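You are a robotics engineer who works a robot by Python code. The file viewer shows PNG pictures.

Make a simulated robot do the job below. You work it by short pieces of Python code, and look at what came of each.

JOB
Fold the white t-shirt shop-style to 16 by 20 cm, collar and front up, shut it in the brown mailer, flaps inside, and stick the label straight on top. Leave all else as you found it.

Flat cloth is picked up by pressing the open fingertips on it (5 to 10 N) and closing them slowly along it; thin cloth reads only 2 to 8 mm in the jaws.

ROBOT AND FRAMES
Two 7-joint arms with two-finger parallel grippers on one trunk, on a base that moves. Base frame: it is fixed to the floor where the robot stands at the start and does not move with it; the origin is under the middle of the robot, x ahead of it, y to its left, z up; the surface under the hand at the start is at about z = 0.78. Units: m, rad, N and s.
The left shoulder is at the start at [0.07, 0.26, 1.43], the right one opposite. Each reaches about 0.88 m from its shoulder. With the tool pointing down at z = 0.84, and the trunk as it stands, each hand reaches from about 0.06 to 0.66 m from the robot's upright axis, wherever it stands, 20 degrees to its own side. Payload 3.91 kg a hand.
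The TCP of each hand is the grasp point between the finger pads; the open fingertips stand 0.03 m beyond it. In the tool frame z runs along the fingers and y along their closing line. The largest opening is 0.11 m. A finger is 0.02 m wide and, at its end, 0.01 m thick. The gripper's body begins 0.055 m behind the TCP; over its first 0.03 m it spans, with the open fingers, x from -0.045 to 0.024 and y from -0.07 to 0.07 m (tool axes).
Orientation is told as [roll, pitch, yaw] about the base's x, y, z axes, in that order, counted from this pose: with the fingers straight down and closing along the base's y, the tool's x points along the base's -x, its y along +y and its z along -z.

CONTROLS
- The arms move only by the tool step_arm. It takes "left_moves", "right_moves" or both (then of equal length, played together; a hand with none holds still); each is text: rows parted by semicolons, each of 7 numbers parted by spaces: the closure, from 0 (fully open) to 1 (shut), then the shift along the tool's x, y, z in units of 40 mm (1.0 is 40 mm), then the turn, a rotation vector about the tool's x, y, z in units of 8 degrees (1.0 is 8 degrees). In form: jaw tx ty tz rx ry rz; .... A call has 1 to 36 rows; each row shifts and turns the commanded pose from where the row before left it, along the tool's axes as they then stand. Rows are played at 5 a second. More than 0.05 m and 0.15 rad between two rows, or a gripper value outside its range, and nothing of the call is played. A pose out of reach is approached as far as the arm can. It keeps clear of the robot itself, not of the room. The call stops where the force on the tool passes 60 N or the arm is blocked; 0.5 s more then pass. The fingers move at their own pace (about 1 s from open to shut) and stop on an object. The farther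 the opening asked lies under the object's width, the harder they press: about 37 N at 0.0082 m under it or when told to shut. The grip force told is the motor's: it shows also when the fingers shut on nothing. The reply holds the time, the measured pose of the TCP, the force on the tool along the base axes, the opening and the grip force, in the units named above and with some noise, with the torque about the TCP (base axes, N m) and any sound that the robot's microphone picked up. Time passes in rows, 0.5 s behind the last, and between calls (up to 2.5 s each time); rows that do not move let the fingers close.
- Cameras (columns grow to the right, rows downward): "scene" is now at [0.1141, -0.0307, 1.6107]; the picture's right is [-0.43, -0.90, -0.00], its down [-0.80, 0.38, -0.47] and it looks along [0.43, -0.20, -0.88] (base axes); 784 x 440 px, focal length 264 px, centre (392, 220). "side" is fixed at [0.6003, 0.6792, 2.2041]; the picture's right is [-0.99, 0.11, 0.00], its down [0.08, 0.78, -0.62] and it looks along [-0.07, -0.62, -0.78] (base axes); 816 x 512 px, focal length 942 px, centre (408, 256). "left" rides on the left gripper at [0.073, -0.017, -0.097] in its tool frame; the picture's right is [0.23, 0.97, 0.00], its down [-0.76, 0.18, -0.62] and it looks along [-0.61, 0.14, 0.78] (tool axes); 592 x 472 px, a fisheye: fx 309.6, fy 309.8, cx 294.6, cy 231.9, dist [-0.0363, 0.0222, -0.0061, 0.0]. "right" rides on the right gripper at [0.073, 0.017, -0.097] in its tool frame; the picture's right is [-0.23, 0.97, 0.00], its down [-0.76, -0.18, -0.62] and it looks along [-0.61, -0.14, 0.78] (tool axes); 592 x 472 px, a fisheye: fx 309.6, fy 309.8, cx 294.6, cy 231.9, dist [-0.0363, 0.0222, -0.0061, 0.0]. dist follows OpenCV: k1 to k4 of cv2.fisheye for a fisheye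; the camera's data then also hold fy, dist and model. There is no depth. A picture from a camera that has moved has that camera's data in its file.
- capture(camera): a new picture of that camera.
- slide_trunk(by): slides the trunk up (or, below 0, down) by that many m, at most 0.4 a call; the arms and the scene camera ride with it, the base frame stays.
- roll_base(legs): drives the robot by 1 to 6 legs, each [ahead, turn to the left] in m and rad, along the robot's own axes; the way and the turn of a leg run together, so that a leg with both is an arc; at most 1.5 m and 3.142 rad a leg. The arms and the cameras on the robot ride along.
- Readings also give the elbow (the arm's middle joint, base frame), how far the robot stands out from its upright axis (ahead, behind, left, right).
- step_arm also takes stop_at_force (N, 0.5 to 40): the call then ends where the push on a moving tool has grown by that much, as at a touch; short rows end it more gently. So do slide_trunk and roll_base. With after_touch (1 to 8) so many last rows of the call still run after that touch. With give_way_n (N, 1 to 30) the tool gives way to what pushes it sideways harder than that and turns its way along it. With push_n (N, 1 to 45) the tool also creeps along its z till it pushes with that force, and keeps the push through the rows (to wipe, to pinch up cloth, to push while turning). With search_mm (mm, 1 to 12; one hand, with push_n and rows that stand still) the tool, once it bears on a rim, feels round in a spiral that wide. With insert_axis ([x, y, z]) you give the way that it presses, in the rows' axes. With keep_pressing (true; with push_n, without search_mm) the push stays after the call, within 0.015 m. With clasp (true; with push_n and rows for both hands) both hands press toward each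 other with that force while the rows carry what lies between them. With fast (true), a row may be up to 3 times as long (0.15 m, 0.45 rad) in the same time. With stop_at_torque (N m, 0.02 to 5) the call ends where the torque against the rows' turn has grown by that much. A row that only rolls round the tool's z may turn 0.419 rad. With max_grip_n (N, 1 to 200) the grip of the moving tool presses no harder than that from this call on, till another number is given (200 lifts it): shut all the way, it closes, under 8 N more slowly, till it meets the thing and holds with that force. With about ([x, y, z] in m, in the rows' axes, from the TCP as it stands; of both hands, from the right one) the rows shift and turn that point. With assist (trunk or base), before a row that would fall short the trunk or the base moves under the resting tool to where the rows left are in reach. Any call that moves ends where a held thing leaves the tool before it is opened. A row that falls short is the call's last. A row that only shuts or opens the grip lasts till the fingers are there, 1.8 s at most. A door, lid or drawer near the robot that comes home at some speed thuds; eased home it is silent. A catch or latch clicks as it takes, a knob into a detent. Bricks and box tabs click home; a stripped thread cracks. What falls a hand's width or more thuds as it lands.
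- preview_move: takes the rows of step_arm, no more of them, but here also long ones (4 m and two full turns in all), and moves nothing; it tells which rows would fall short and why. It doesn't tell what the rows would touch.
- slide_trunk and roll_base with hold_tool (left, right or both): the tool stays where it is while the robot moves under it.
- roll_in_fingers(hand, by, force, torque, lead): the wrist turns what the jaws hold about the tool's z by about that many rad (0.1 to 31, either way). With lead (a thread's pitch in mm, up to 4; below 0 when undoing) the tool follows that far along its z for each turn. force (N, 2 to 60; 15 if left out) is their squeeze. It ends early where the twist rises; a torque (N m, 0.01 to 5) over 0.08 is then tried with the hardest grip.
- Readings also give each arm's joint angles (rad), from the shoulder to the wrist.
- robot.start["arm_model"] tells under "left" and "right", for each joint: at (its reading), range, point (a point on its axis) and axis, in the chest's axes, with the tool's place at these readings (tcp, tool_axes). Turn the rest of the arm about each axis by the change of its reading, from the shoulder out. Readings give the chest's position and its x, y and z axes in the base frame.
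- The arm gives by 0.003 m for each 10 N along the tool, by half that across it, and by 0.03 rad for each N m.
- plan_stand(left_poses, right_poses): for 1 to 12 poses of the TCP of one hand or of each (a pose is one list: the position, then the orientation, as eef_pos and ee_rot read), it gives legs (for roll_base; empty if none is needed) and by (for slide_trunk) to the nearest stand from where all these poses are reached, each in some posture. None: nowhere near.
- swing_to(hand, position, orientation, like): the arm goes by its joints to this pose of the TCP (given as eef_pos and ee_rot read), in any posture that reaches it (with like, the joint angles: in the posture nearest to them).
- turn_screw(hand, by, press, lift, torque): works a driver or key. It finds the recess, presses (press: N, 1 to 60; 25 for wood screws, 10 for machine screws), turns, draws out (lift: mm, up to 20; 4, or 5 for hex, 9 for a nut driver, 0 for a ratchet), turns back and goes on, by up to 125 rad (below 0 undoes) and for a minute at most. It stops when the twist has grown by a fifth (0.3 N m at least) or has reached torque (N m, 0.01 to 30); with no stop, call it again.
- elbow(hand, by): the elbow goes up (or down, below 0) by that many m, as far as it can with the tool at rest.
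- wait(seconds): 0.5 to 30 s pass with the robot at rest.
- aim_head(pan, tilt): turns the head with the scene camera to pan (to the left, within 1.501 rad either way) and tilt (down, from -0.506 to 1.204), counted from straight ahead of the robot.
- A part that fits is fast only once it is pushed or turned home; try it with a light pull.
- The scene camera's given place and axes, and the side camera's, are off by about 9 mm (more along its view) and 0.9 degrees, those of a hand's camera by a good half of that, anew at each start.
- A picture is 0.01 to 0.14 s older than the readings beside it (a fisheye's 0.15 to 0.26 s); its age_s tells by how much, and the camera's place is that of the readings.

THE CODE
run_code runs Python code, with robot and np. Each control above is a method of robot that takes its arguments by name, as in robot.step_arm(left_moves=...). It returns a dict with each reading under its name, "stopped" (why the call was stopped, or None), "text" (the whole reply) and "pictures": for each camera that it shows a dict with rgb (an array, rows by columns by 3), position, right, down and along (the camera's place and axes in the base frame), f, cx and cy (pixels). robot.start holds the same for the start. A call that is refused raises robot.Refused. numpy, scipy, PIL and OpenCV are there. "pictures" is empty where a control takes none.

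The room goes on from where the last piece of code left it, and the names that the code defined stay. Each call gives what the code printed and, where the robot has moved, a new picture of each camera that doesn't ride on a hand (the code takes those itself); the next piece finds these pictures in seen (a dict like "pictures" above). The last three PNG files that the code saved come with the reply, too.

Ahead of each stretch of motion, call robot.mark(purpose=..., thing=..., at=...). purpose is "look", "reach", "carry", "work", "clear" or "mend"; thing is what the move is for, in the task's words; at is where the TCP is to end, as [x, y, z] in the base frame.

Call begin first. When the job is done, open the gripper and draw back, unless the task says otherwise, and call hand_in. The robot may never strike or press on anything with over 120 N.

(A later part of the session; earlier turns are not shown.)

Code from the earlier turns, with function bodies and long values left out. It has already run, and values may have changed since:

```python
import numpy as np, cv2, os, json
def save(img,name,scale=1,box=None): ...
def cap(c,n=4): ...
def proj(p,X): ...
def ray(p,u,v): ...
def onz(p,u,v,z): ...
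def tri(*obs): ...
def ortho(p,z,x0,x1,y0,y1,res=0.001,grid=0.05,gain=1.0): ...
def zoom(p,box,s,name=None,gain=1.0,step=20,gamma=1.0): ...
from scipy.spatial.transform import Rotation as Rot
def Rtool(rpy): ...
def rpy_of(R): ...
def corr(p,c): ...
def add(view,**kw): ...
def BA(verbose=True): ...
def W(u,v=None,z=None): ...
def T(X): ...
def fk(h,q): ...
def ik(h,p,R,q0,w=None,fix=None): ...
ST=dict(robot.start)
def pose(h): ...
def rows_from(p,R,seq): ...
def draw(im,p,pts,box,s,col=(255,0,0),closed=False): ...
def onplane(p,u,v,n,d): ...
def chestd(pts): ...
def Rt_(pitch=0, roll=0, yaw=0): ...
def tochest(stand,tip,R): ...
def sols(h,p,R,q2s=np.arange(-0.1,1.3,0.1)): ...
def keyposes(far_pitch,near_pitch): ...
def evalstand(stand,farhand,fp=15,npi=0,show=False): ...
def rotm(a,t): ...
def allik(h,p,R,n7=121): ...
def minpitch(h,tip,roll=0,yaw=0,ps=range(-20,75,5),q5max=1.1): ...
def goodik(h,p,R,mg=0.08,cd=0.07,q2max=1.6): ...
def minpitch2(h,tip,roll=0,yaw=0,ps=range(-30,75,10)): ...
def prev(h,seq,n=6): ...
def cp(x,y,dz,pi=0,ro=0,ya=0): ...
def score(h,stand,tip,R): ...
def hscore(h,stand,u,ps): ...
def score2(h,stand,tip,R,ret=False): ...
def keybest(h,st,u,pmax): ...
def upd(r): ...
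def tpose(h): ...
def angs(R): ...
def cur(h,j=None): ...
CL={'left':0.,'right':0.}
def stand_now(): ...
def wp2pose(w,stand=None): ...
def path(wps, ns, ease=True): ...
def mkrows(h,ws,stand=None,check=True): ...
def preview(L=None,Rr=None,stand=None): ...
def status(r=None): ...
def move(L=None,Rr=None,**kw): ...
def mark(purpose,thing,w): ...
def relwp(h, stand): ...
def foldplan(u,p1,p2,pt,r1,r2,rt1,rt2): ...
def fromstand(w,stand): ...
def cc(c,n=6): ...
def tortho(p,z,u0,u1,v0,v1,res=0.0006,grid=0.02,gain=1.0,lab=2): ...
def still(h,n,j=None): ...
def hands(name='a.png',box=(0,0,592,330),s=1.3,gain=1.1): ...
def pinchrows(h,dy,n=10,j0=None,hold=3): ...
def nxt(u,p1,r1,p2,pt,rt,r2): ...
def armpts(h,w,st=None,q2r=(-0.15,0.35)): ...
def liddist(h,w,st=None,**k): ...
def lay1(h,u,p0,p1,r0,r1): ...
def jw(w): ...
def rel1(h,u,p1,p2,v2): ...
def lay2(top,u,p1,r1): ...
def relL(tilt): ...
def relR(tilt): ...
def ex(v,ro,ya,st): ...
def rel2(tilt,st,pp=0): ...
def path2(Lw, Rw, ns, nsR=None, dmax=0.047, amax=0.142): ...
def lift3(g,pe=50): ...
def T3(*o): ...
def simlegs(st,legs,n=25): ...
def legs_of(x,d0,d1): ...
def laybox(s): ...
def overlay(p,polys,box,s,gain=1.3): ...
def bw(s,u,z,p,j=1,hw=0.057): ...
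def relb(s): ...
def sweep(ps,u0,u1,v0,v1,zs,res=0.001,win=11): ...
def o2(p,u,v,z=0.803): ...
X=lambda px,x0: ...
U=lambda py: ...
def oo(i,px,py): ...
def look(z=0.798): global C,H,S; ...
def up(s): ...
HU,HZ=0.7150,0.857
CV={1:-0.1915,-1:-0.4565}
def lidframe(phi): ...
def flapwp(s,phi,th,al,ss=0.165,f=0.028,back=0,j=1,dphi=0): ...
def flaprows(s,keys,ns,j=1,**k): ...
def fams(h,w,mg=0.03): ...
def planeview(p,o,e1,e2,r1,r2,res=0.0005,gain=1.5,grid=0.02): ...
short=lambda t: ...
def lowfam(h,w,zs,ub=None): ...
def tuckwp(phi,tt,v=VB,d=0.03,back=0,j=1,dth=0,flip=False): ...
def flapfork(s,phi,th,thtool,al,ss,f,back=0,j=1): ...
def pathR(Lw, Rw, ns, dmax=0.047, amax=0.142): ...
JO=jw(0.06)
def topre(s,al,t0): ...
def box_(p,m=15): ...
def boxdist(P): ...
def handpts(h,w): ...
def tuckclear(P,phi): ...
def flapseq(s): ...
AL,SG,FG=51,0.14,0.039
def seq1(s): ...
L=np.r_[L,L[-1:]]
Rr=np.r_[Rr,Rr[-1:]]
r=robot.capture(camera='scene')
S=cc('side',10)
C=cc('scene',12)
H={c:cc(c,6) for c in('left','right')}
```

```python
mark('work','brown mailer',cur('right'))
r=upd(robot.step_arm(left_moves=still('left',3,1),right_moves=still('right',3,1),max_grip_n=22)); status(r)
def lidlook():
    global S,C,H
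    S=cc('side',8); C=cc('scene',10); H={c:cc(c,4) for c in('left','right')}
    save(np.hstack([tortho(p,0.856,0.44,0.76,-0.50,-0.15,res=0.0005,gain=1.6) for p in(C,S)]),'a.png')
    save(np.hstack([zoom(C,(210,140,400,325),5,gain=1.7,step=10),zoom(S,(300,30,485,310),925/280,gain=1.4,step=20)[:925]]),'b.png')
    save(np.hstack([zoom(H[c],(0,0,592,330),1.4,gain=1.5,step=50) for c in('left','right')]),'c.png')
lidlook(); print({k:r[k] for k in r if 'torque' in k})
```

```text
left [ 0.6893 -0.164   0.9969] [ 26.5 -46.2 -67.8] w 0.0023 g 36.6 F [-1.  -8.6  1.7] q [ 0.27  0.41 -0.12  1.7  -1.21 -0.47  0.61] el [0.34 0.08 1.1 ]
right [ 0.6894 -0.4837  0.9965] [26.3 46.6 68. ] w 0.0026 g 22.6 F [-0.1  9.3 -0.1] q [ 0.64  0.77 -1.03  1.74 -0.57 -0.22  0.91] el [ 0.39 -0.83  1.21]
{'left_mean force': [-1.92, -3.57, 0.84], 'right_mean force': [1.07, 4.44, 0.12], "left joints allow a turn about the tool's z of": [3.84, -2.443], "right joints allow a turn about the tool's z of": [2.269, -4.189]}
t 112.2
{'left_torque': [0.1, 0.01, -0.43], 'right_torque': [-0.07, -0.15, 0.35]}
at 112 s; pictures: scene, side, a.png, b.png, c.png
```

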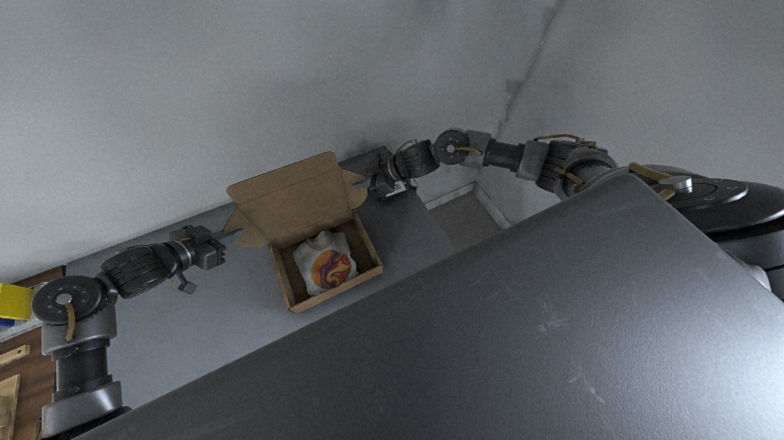

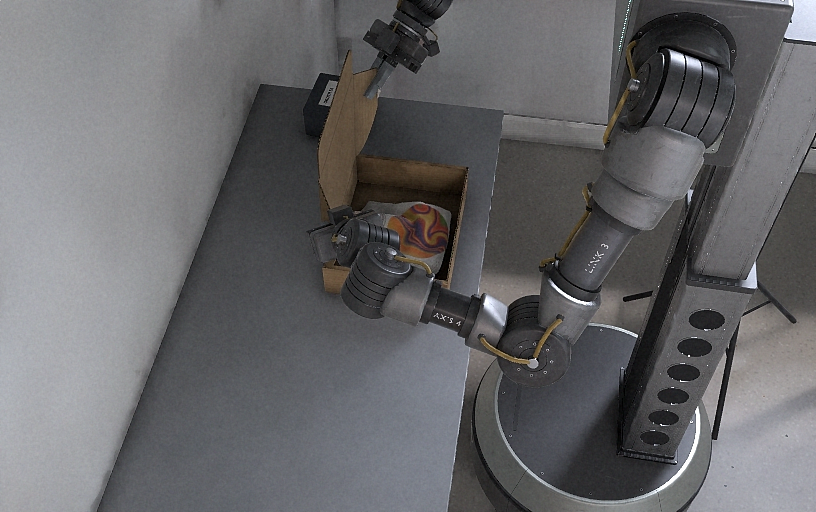

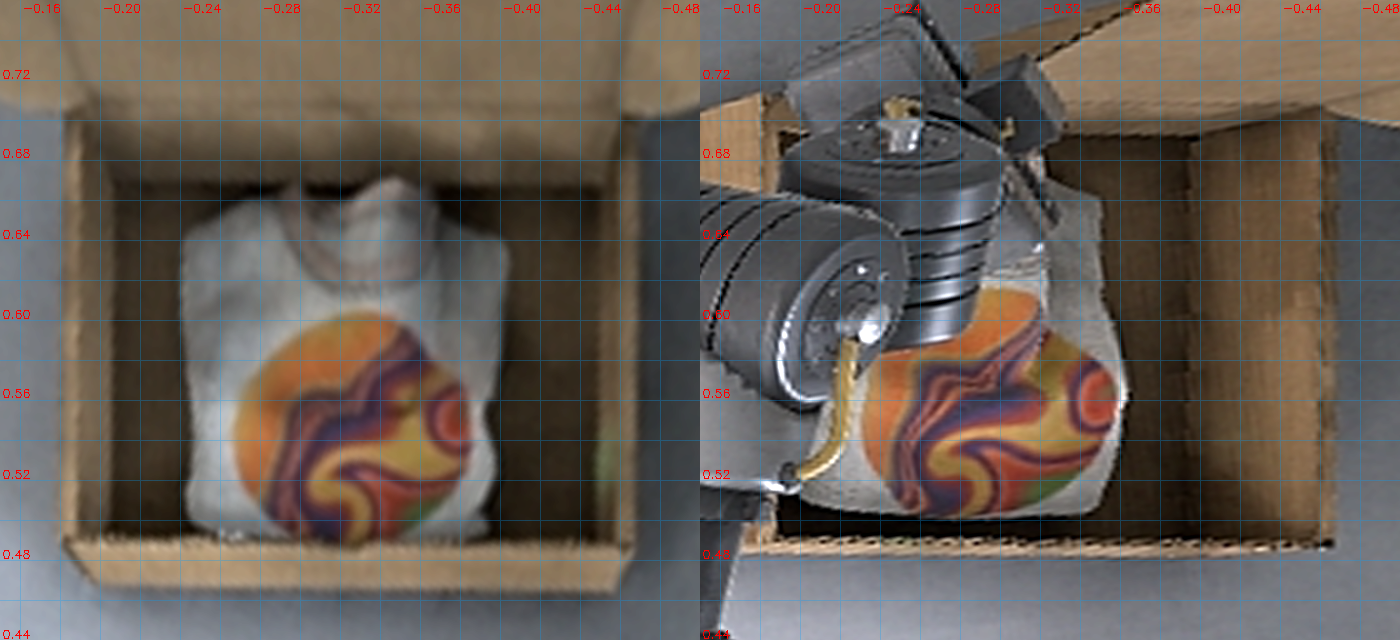

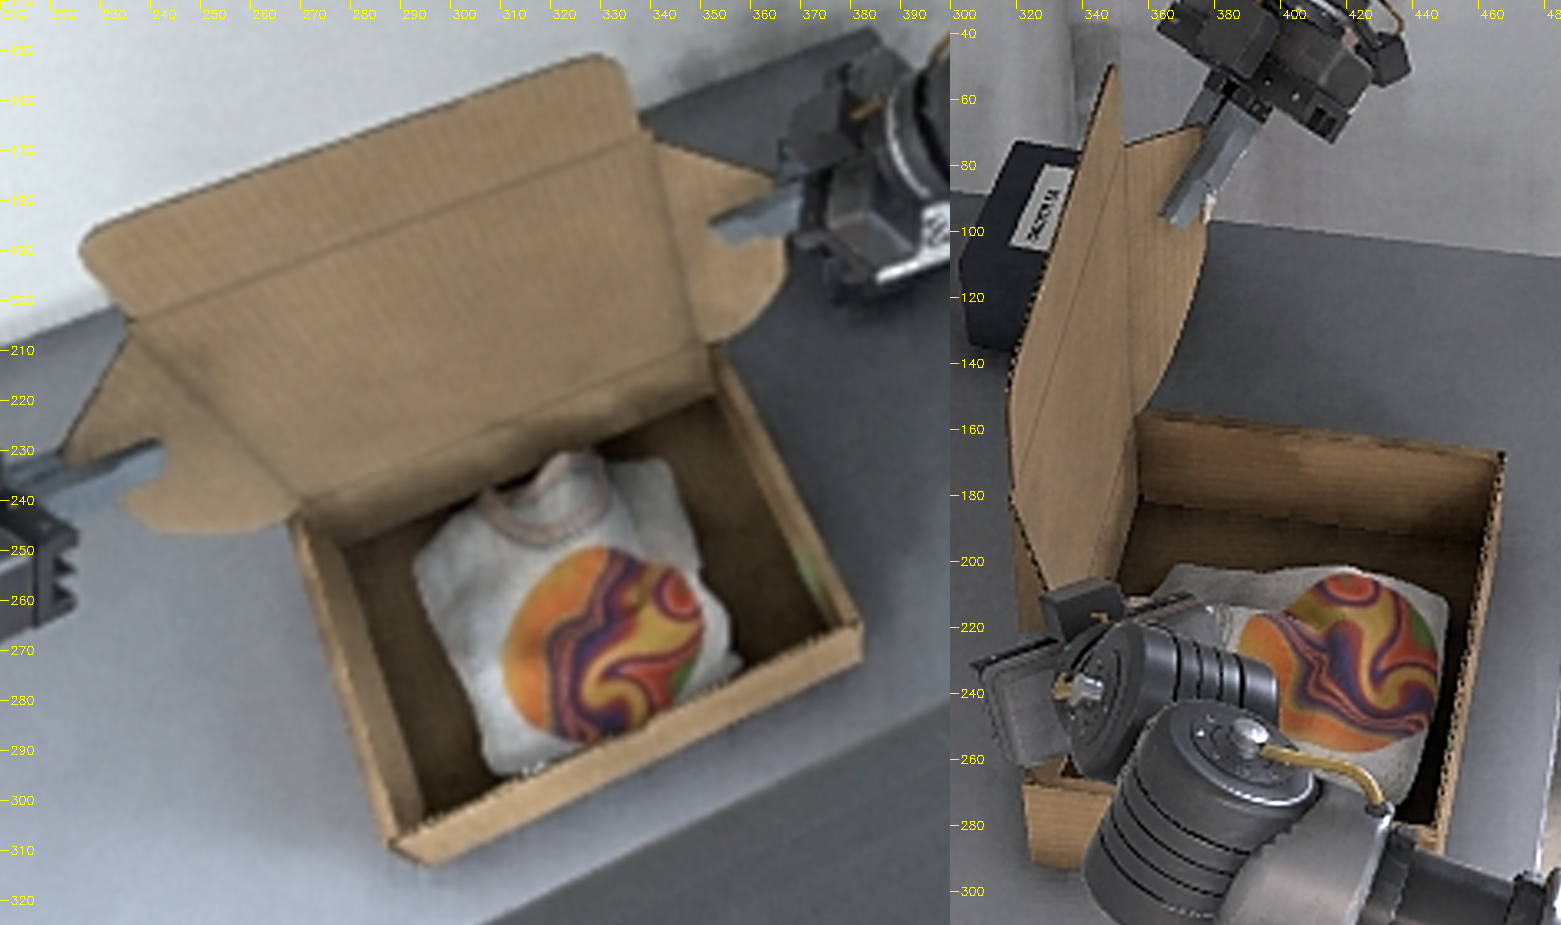

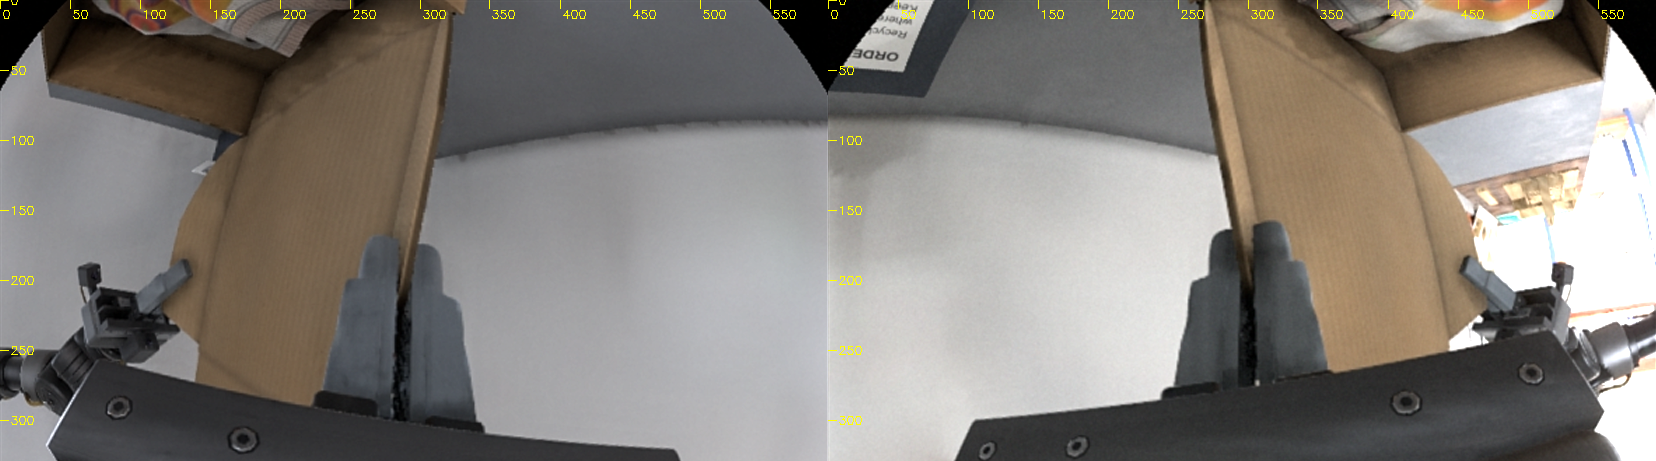

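```python
print(flapwp(1,1,35,51,0.14,0.039),flapwp(-1,1,35,51,0.14,0.039))
```

```text
[  0.69019059  -0.15955307   0.99658828  27.17229976 -45.69020607
 -67.01844626   1.        ] [ 0.69019059 -0.48844693  0.99658828 27.17229976 45.69020607 67.01844626
  1.        ]
at 112 s; pictures: none, as the robot has not moved
```

```python
CMD={'left':flapwp(1,1,35,51,0.14,0.039),'right':flapwp(-1,1,35,51,0.14,0.039)}
def rowsc(h,ws):
    p,R,_=wp2pose(CMD[h]); seq=[wp2pose(w) for w in ws]; pp,RR=p,R
    for i,(a,b,_) in enumerate(seq):
        d=np.linalg.norm(a-pp); an=Rot.from_matrix(RR.T@b).magnitude(); assert d<0.0499 and an<0.1499,(h,i,d,an); pp,RR=a,b
    return rows_from(p,R,seq)
def movec(L=None,Rr=None,prev=False,**kw):
    if L is not None: kw['left_moves']=rowsc('left',L)
    if Rr is not None: kw['right_moves']=rowsc('right',Rr)
    if prev: return short(robot.preview_move(**kw)['text'])
    r=upd(robot.step_arm(**kw))
    for h,w in(('left',L),('right',Rr)):
        if w is not None: CL[h]=float(np.clip(w[-1][6],0,1)); CMD[h]=np.array(w[-1])
    status(r); return r
FG=0.033
def ease(n): t=np.arange(1,n+1)/n; return 0.55*t+0.45*(3*t**2-2*t**3)
e=ease(13); ths=35+61*e; phis=1+13*e**1.6; fs=np.interp(e,[0,0.12,1],[0.039,FG,FG])
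L=np.array([flapwp(1,p,t,AL,SG,f) for p,t,f in zip(phis,ths,fs)]); Rr=np.array([flapwp(-1,p,t,AL,SG,f) for p,t,f in zip(phis,ths,fs)])
print(movec(L,Rr,prev=True))
mark('work','brown mailer',Rr[-1]); r=movec(L,Rr)
def crease(s,phi,th):
    h='left' if s>0 else 'right'; F=T(ST[h+'_wrist_force']); tq=T(ST[h+'_torque']); tcp=T(ST[h+'_eef_pos']); ec,ni=lidframe(phi)
    c=np.array([HU,CV[s],HZ]); M=tq+np.cross(tcp-c,F); return np.round([s*M@ec,M[1]],3)
print(crease(1,14,96),crease(-1,14,96)); lidlook()
```

```text
every row is in reach
left [ 0.6491 -0.1946  0.9852] [64.4 10.1 12.7] w 0.0024 g 22.3 F [-0.8 -1.4 -0.5] q [-0.22 -0.15 -0.44  1.91  0.64 -0.49 -0.3 ] el [ 0.16 -0.14  1.06]
right [ 0.6489 -0.4526  0.985 ] [ 64.6 -10.2 -13. ] w 0.0024 g 22.2 F [0.1 0.9 1.2] q [ 0.12  0.19 -1.1   1.82  1.21 -0.67 -0.03] el [ 0.26 -0.63  1.06]
{"left joints allow a turn about the tool's z of": [2.967, 0.0], "right joints allow a turn about the tool's z of": [3.142, -2.967]}
t 116.2
[-0.136 -0.026] [-0.108  0.117]
at 116 s; pictures: scene, side, a.png, b.png, c.png
```

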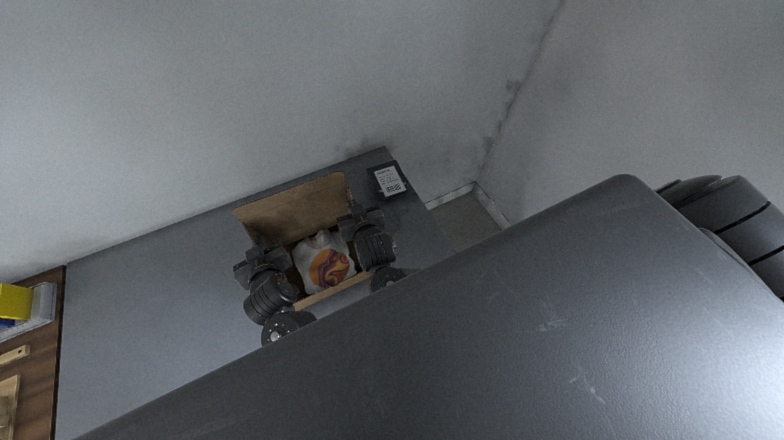

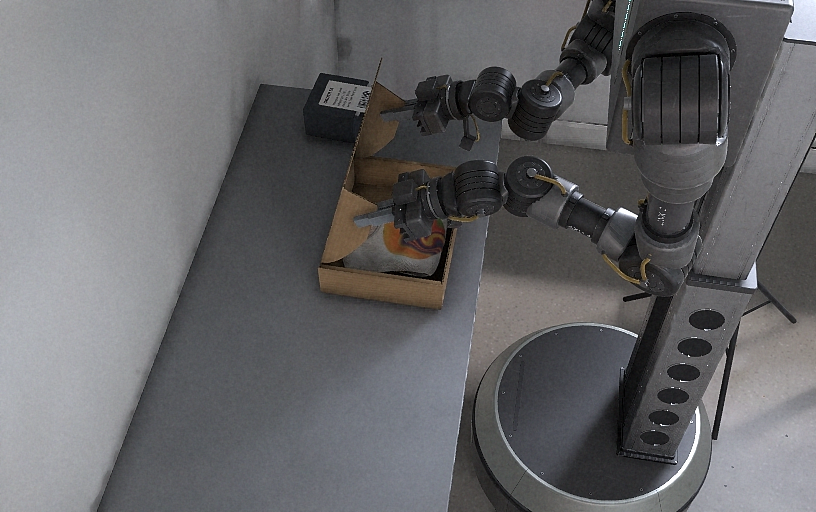

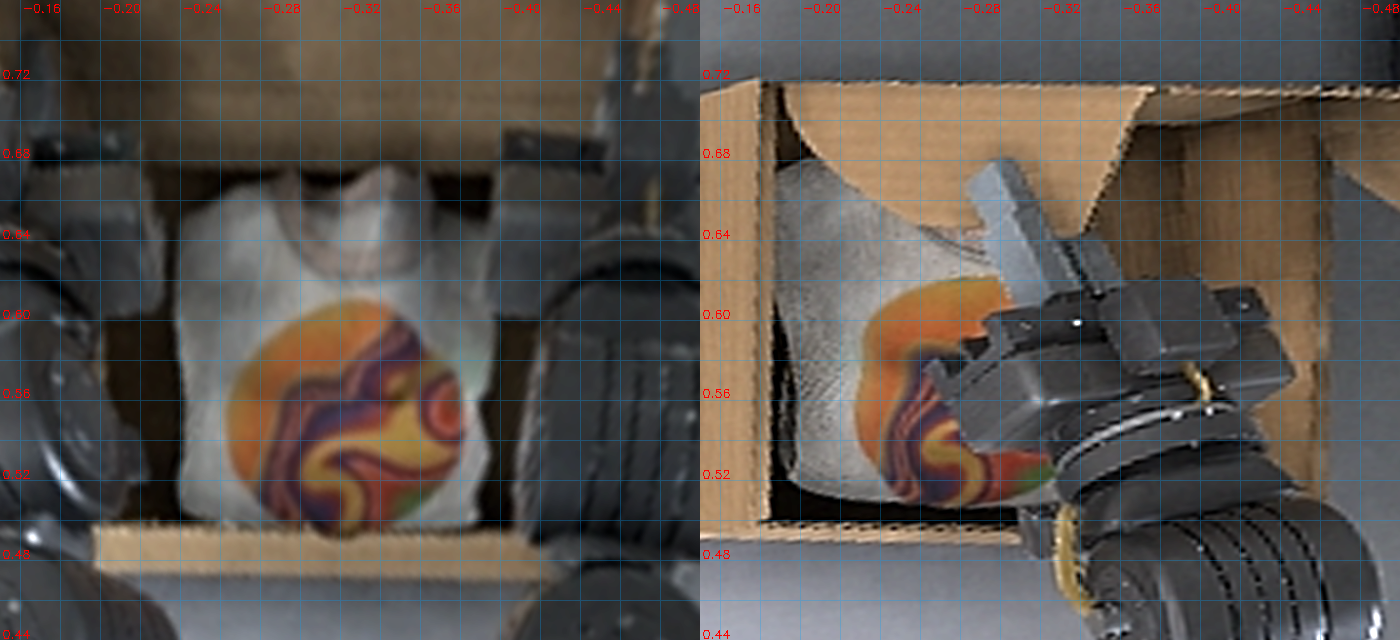

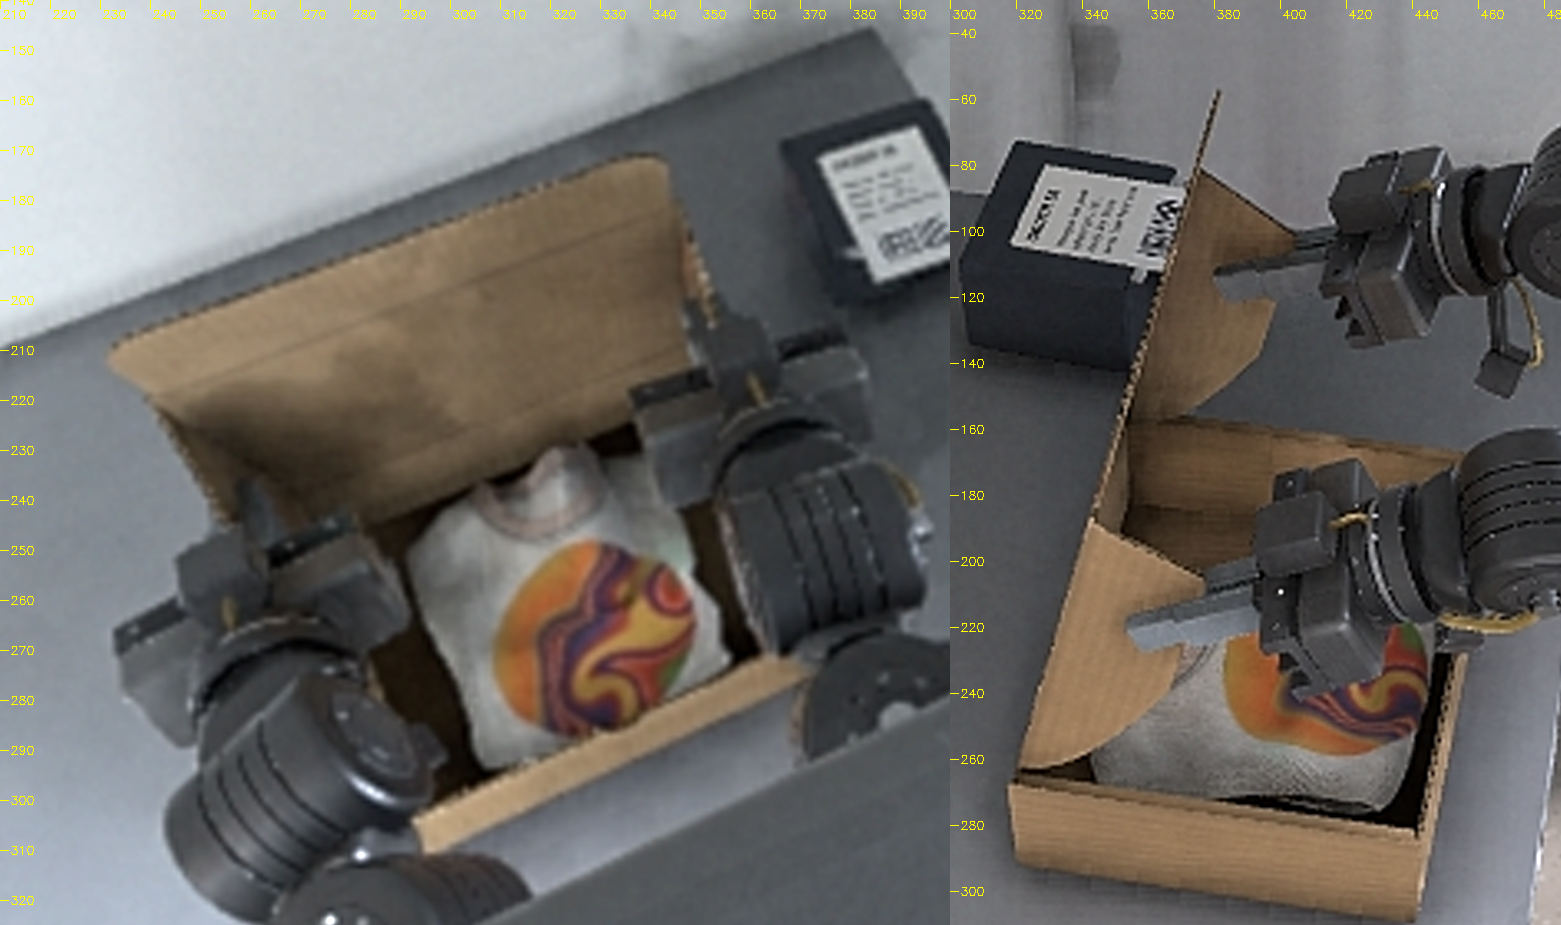

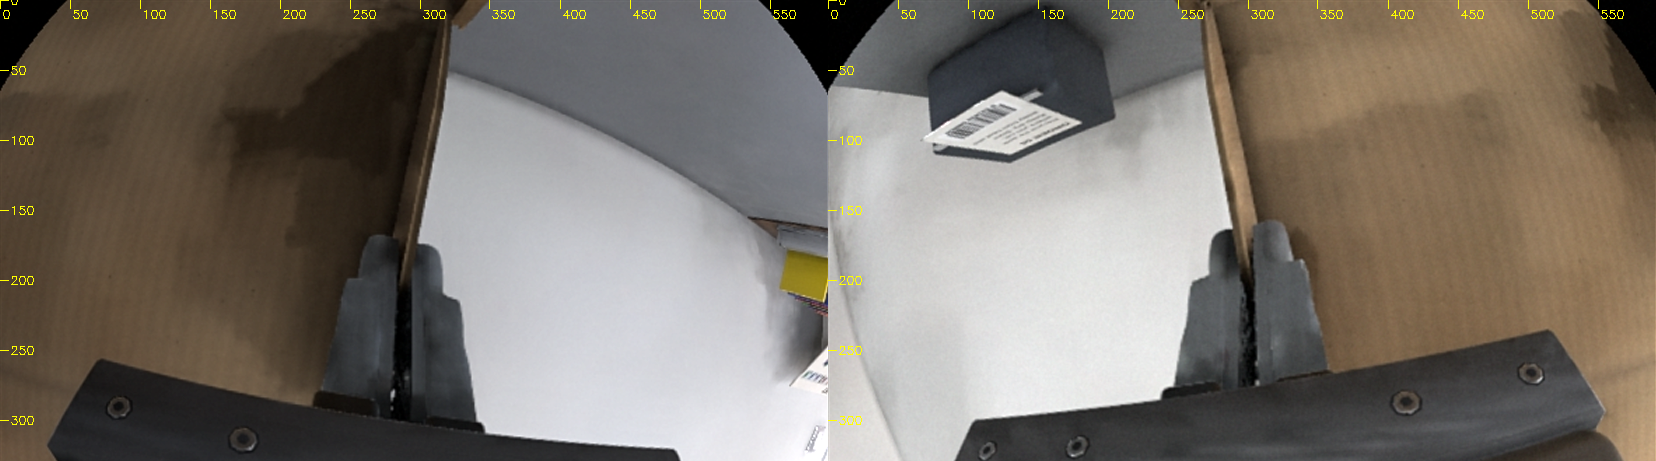

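```python
e=ease(7); ths=96-2*e; phis=14+22*e
L=np.array([flapwp(1,p,t,AL,SG,FG) for p,t in zip(phis,ths)]); Rr=np.array([flapwp(-1,p,t,AL,SG,FG) for p,t in zip(phis,ths)])
print(movec(L,Rr,prev=True), {k:round(boxdist(P),3) for k,P in handpts('left',L[-1]).items()})
mark('work','brown mailer',Rr[-1]); r=movec(L,Rr,max_grip_n=200,stop_at_force=12)
print(crease(1,36,94),crease(-1,36,94)); lidlook()
```

```text
every row is in reach {'fing': np.float64(0.085), 'body': np.float64(0.075), 'wrist': np.float64(0.063), 'cam': np.float64(0.014)}
left [ 0.6052 -0.1932  0.9513] [85.8 43.4 45.8] w 0.0022 g 37.1 F [-1.1 -0.8  0. ] q [-0.32 -0.04 -0.48  1.62  0.54  0.22 -0.  ] el [ 0.12 -0.1   1.06]
right [ 0.6055 -0.4531  0.9512] [ 86.  -42.7 -45. ] w 0.0022 g 36.8 F [-0.1  1.3  1.6] q [ 0.02  0.21 -1.2   1.49  1.22 -0.04  0.32] el [ 0.22 -0.64  1.06]
{"left joints allow a turn about the tool's z of": [3.316, -1.047], "right joints allow a turn about the tool's z of": [2.967, -3.316]}
t 119.5
[-0.102 -0.057] [-0.069  0.258]
at 120 s; pictures: scene, side, a.png, b.png, c.png
```

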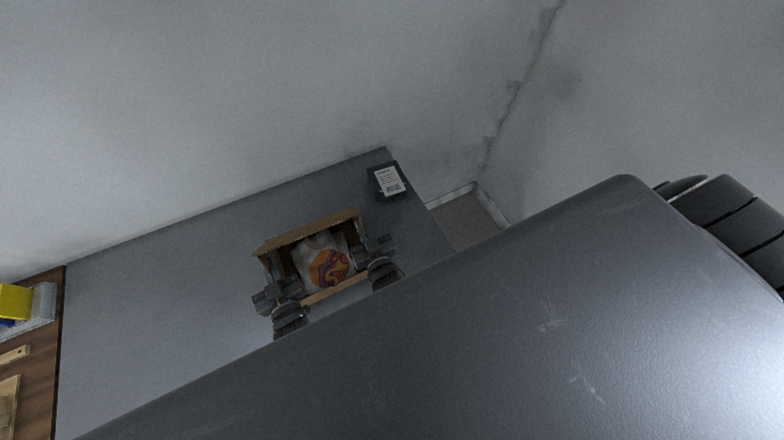

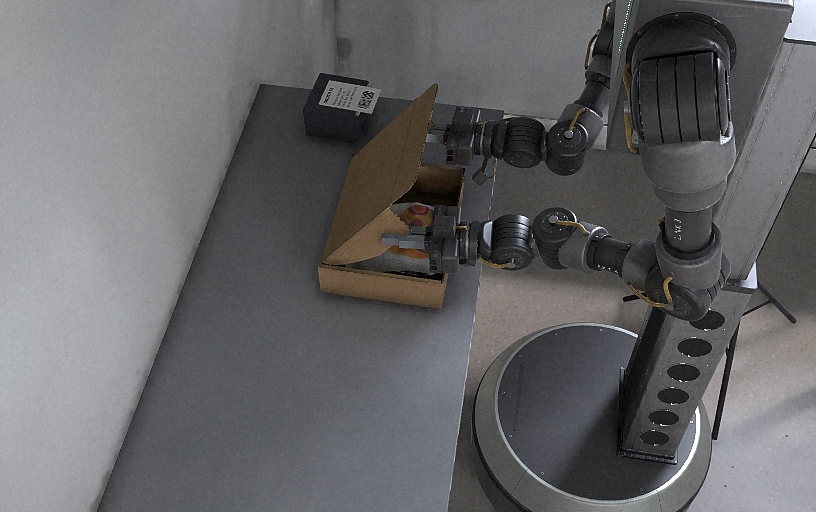

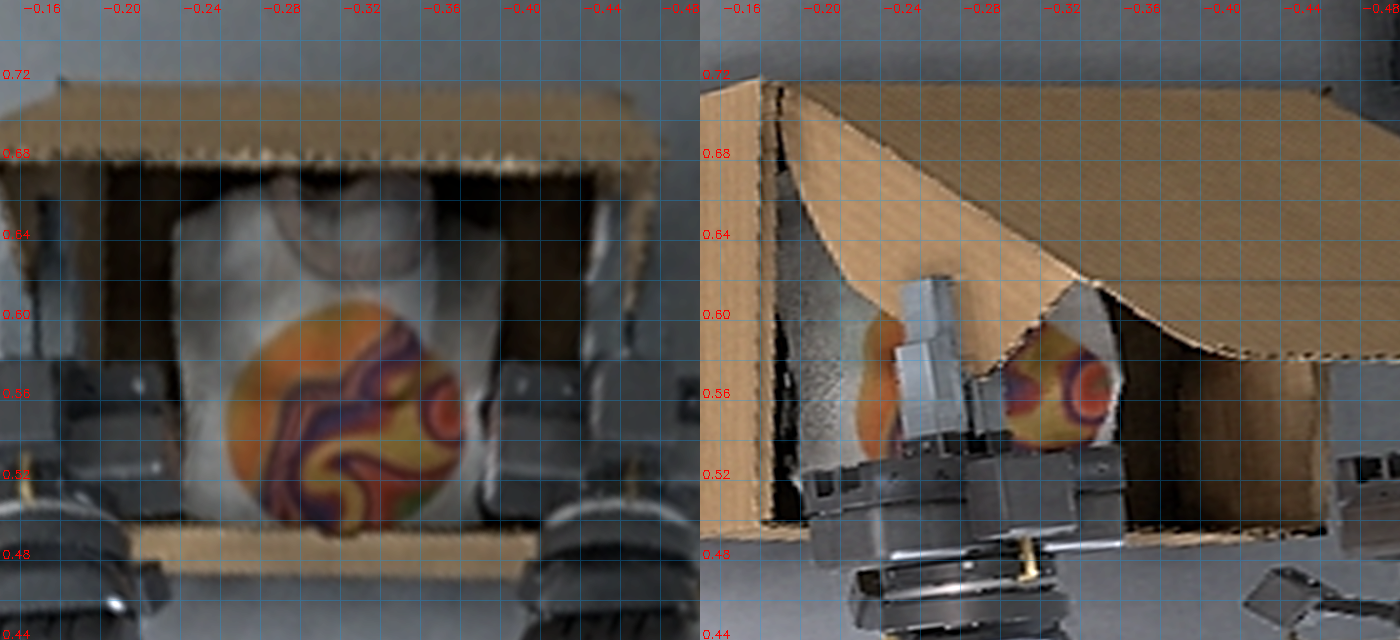

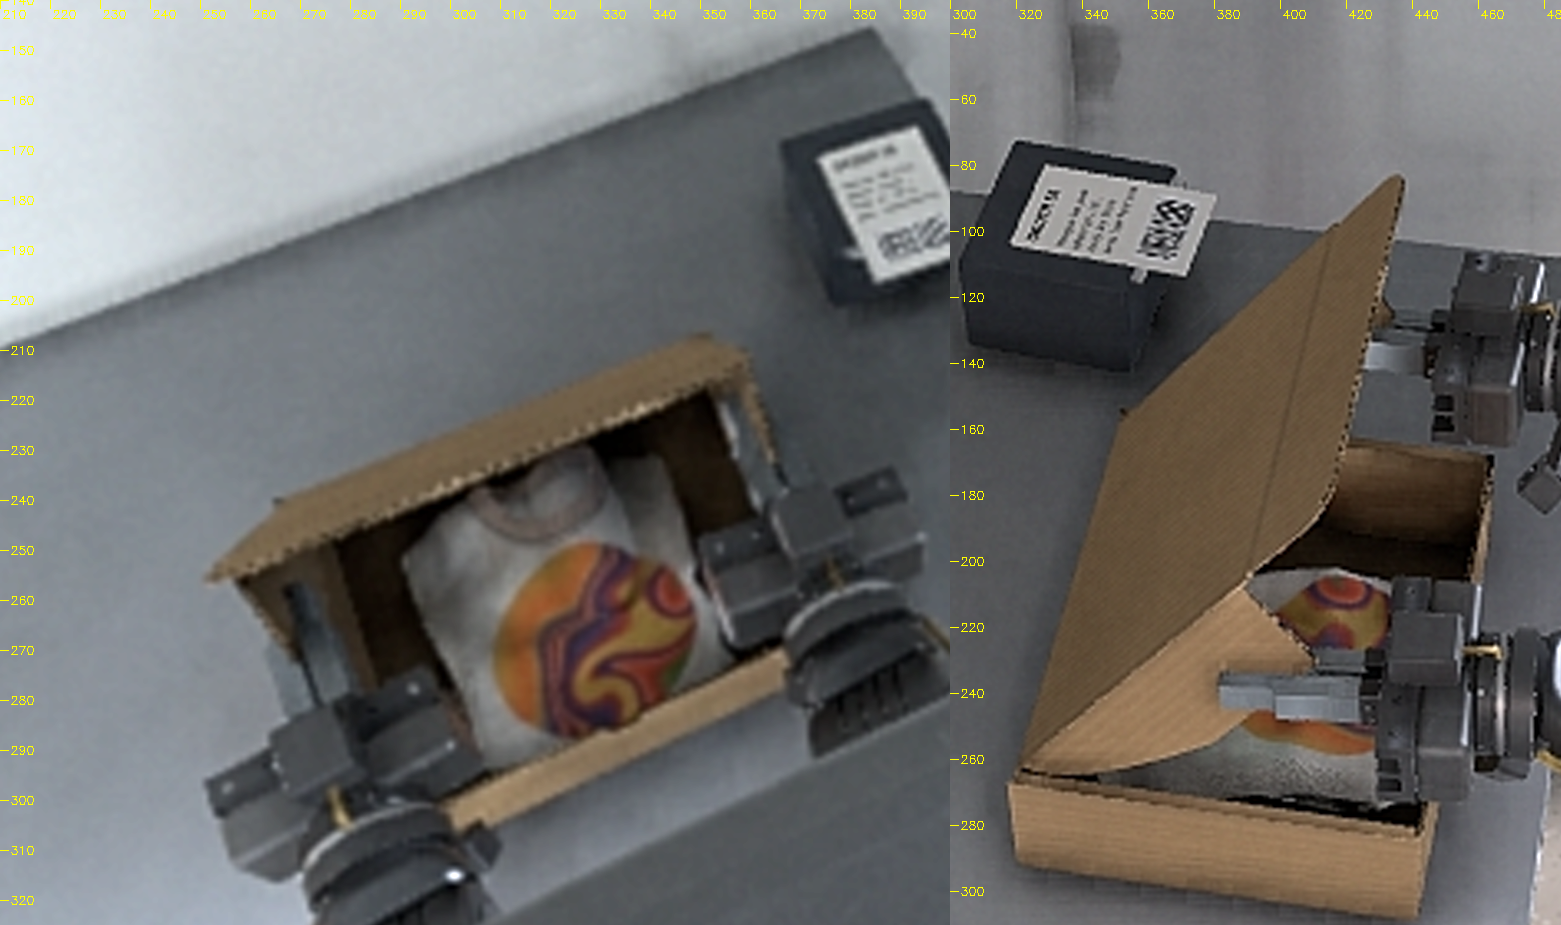

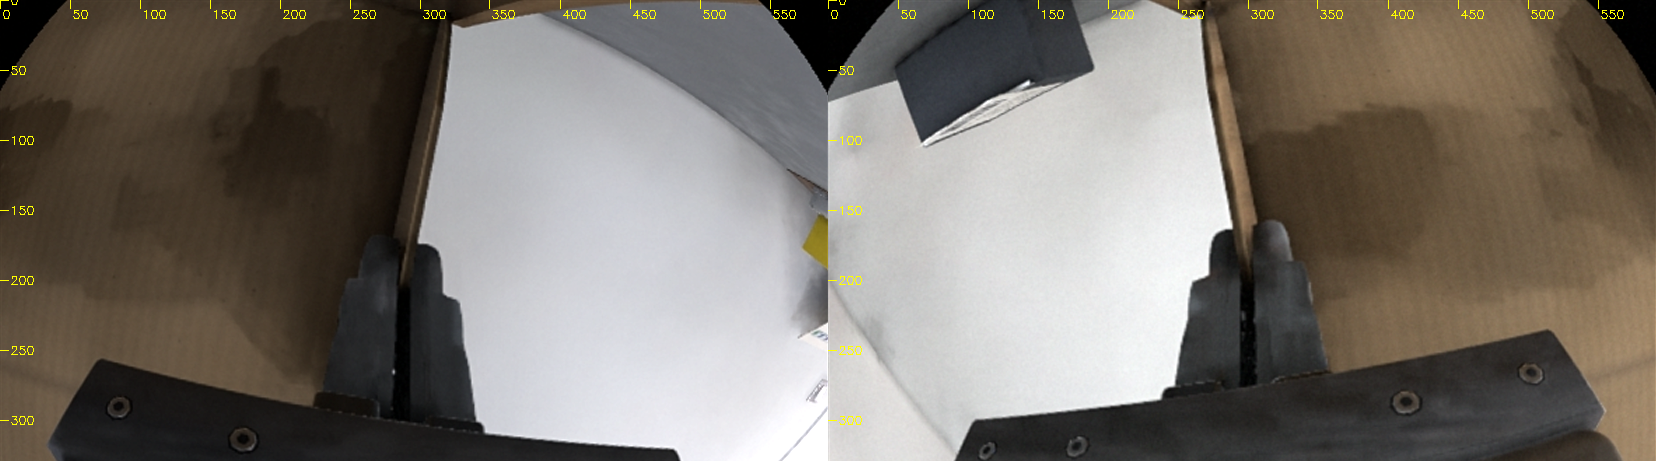

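```python
LL=0.2185
def Rfork(p,lean):
    # closing axis in the u-z plane, camera to the right, hand leaning out to the right by lean
    R=Rot.from_euler('y',-p,degrees=True).as_matrix()@Rot.from_euler('x',lean,degrees=True).as_matrix()@Rt_(0,0,90)
    return R
print(np.round(Rfork(20,0),2),np.round(Rt_(20,0,90),2),np.round(Rfork(20,20),2),angs(Rfork(20,20)))
def forkwp(phi,tt,d,p,w,v=-0.35,lean=0,gap=0):
    # near finger's tip touches the tuck flap's outer face at d from the crease
    ec,ni=lidframe(phi); et,nt=lidframe(phi+tt); R=Rfork(p,lean)
    cy=np.array([np.cos(np.radians(p)),0,np.sin(np.radians(p))])
    corners=[cy*(-w/2-a)+b*R[:,0] for a in(0,0.01) for b in(-0.01,0.01)]
    k=max(c@nt for c in corners)      # how far the near finger stands out toward the flap
    mid=np.mean([c for c in corners if c@nt>k-0.0051],0)
    P=np.array([HU,v,HZ])+LL*ec+d*et
    tip=P-(mid@et)*et-(k+0.002+gap)*nt
    return np.r_[tip,angs(R),jw(w)]
g0=CMD['right'].copy()
for p0,lean in((15,0),(20,15),(25,25),(28,20)):
    out=flapwp(-1,36,94,AL,SG,FG,back=0.05,j=jw(0.03))
    Rw=[np.r_[g0[:6],jw(0.03)],out,np.r_[0.535,-0.50,1.0,angs(Rot.from_rotvec(0.35*Rot.from_matrix(Rfork(p0,lean)@Rt_(*out[3:6]).T).as_rotvec()).as_matrix()@Rt_(*out[3:6])),jw(0.05)],
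        np.r_[0.55,-0.48,1.10,angs(Rot.from_rotvec(0.75*Rot.from_matrix(Rfork(p0,lean)@Rt_(*out[3:6]).T).as_rotvec()).as_matrix()@Rt_(*out[3:6])),jw(0.065)],
        forkwp(36,0,0.056,p0,0.065,lean=lean,gap=0.015)]
    _,Ra=pathR(None,Rw,[2,3,3,4])
    Rb=np.array([forkwp(36,t,0.054-0.01*t/115,p0,0.065,lean=lean) for t in np.linspace(0,115,10)])
    print(p0,lean,len(Ra),short(preview(None,np.r_[Ra,Rb])))
```

```text
[[-0.   -0.94  0.34]
 [-1.    0.    0.  ]
 [-0.   -0.34 -0.94]] [[-0.   -0.94  0.34]
 [-1.    0.    0.  ]
 [-0.   -0.34 -0.94]] [[ 0.12 -0.94  0.32]
 [-0.94  0.    0.34]
 [-0.32 -0.34 -0.88]] [18.74723725 21.17283219 97.0959697 ]
15 0 18 right: row 12, 13, 17, 18 (row 12: joint 4 at its end; short by 0.014 m and 0.087 rad; AP; )
20 15 17 right: row 12 (row 12: joint 4 at its end; short by 0.01 m and 0.052 rad; AP; )
25 25 16 every row is in reach
28 20 16 every row is in reach
at 120 s; pictures: scene, side
```

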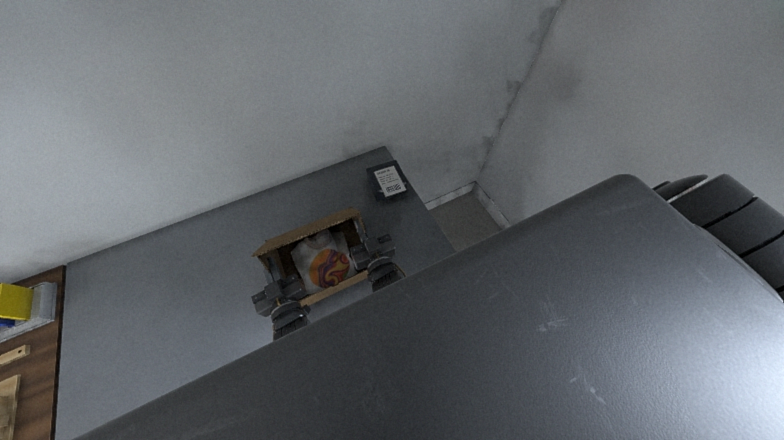

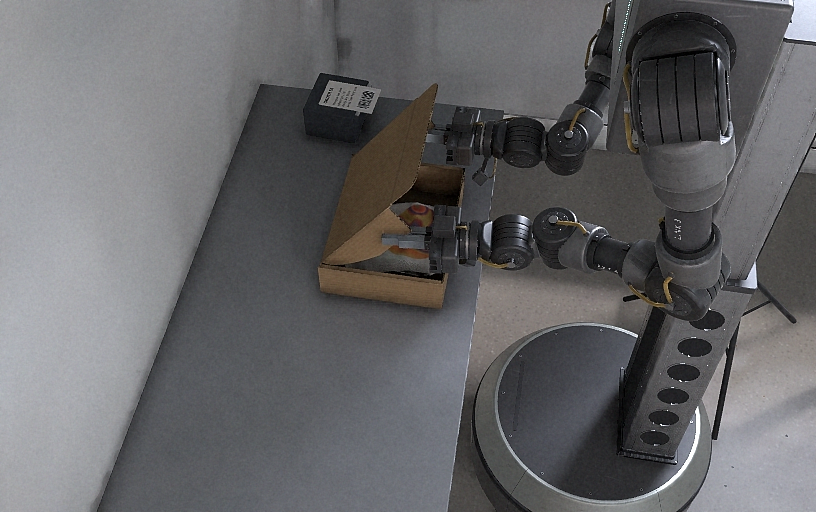

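```python
def lidlines(phi,tt,hu=None):
    hu=HU if hu is None else hu
    ec,ni=lidframe(phi); et,nt=lidframe(phi+tt); Ls=[]
    a={s:np.array([hu,CV[s],HZ]) for s in(1,-1)}; b={s:a[s]+LL*ec for s in a}; c={s:b[s]+0.065*et for s in a}
    Ls+=[(a[1],a[-1]),(b[1],b[-1]),(c[1],c[-1])]+[(a[s],b[s]) for s in a]+[(b[s],c[s]) for s in a]
    return Ls
def drawl(p,box,s,Ls,gain=1.4):
    z=zoom(p,box,s,gain=gain,step=20)
    for a,b in Ls:
        for t in np.linspace(0,1,14):
            uv=proj(p,W(*(a+(b-a)*t))); cv2.circle(z,(int(round((uv[0]-box[0])*s)),int(round((uv[1]-box[1])*s))),1,(0,255,0),-1)
    return z
save(np.hstack([drawl(C,(230,170,400,330),5,lidlines(36,0),1.7),drawl(S,(300,70,485,310),800/240,lidlines(36,0))[:800]]),'a.png')
def segd(P,a,b):
    Q=P[:,[0,2]]; a=a[[0,2]]; b=b[[0,2]]; t=np.clip((Q-a)@(b-a)/((b-a)@(b-a)),0,1); d=np.linalg.norm(Q-a-t[:,None]*(b-a),axis=1)
    dv=np.maximum(0,np.maximum(P[:,1]-CV[1],CV[-1]-P[:,1])); return np.hypot(d,dv)
def liddist(P,phi,tt):
    ec,ni=lidframe(phi); et,nt=lidframe(phi+tt); a=np.array([HU,0,HZ]); b=a+LL*ec
    return segd(P,a,b).min(),segd(P,b,b+0.065*et).min()
p0,lean=28,20
def blend(w,R1,t): R0=Rt_(*w[3:6]); return angs(Rot.from_rotvec(t*Rot.from_matrix(R1@R0.T).as_rotvec()).as_matrix()@R0)
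out=flapwp(-1,36,94,AL,SG,FG,back=0.05,j=jw(0.025))
Rw=[np.r_[g0[:6],jw(0.02)],out,np.r_[0.525,-0.485,1.0,blend(out,Rfork(p0,lean),0.3),jw(0.04)],np.r_[0.535,-0.485,1.095,blend(out,Rfork(p0,lean),0.72),jw(0.06)],np.r_[0.575,-0.42,1.125,blend(out,Rfork(p0,lean),0.95),jw(0.065)],forkwp(36,0,0.056,p0,0.065,lean=lean,gap=0.012)]
_,Ra=pathR(None,Rw,[2,3,3,3,2])
Rb=np.array([forkwp(36,t,0.054-0.01*t/115,p0,0.065,lean=lean) for t in np.linspace(0,115,10)])
LP=np.vstack(list(handpts('left',CMD['left']).values()))
from scipy.spatial import cKDTree
kd=cKDTree(LP)
for w,t in [(w,0) for w in Ra]+list(zip(Rb,np.linspace(0,115,10))):
    hp=handpts('right',w); P=np.vstack(list(hp.values()))
    print(np.round(w,3),'lid/tuck',np.round(liddist(P,36,t),3),'box %.3f left %.3f'%(boxdist(P),kd.query(P)[0].min()))
print(short(preview(None,np.r_[Ra,Rb])))
```

```text
[  0.586  -0.453   0.952  85.634 -45.406 -47.842   0.804] lid/tuck [0.041 0.071] box 0.030 left 0.106
[  0.557  -0.451   0.953  85.634 -45.406 -47.842   0.774] lid/tuck [0.063 0.075] box 0.058 left 0.107
[ 0.543 -0.459  0.961 85.637 -6.051 -5.375  0.74 ] lid/tuck [0.072 0.076] box 0.077 left 0.124
[ 0.533 -0.47   0.972 81.854 30.698 37.035  0.707] lid/tuck [0.075 0.075] box 0.096 left 0.144
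[ 0.528 -0.48   0.984 76.802 40.023 52.047  0.676] lid/tuck [0.075 0.075] box 0.113 left 0.160
[ 0.525 -0.485  0.997 71.518 42.501 60.275  0.645] lid/tuck [0.073 0.072] box 0.123 left 0.173
[ 0.525 -0.485  1.012 66.204 42.562 66.161  0.609] lid/tuck [0.067 0.062] box 0.136 left 0.181
[ 0.526 -0.485  1.03  60.899 41.49  71.043  0.572] lid/tuck [0.065 0.052] box 0.152 left 0.187
[ 0.528 -0.485  1.05  55.653 39.772 75.419  0.535] lid/tuck [0.069 0.043] box 0.170 left 0.190
[ 0.53  -0.485  1.069 50.487 37.626 79.542  0.5  ] lid/tuck [0.078 0.038] box 0.187 left 0.195
[ 0.533 -0.485  1.087 45.424 35.158 83.548  0.468] lid/tuck [0.084 0.037] box 0.204 left 0.202
[ 0.537 -0.484  1.1   40.495 32.427 87.519  0.446] lid/tuck [0.089 0.035] box 0.217 left 0.208
[ 0.547 -0.47   1.112 35.711 29.455 91.523  0.428] lid/tuck [0.087 0.03 ] box 0.230 left 0.204
[ 0.562 -0.445  1.122 31.397 26.472 95.333  0.414] lid/tuck [0.085 0.02 ] box 0.240 left 0.191
[ 0.577 -0.416  1.125 28.677 24.42  97.867  0.409] lid/tuck [0.081 0.016] box 0.245 left 0.173
[ 0.593 -0.377  1.116 26.987 23.071 99.504  0.409] lid/tuck [0.066 0.011] box 0.236 left 0.141
[  0.603  -0.35    1.108  26.178  22.403 100.307   0.409] lid/tuck [0.054 0.014] box 0.229 left 0.120
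[  0.594  -0.35    1.099  26.178  22.403 100.307   0.409] lid/tuck [0.051 0.002] box 0.220 left 0.112
[  0.586  -0.35    1.091  26.178  22.403 100.307   0.409] lid/tuck [0.048 0.002] box 0.212 left 0.105
[  0.58   -0.35    1.082  26.178  22.403 100.307   0.409] lid/tuck [0.045 0.002] box 0.203 left 0.098
[  0.577  -0.35    1.072  26.178  22.403 100.307   0.409] lid/tuck [0.042 0.002] box 0.193 left 0.091
[  0.573  -0.35    1.061  26.178  22.403 100.307   0.409] lid/tuck [0.042 0.002] box 0.182 left 0.085
[  0.57   -0.35    1.05   26.178  22.403 100.307   0.409] lid/tuck [0.031 0.002] box 0.171 left 0.080
[  0.573  -0.35    1.038  26.178  22.403 100.307   0.409] lid/tuck [0.024 0.002] box 0.159 left 0.077
[  0.579  -0.35    1.03   26.178  22.403 100.307   0.409] lid/tuck [0.023 0.002] box 0.151 left 0.076
[  0.585  -0.35    1.023  26.178  22.403 100.307   0.409] lid/tuck [0.024 0.002] box 0.144 left 0.077
[  0.591  -0.35    1.015  26.178  22.403 100.307   0.409] lid/tuck [0.024 0.002] box 0.136 left 0.078
right: row 11, 12, 13 (row 11: joint 4 at its end; short by 0.007 m and 0.035 rad; AP; )
at 120 s; pictures: scene, side, a.png
```

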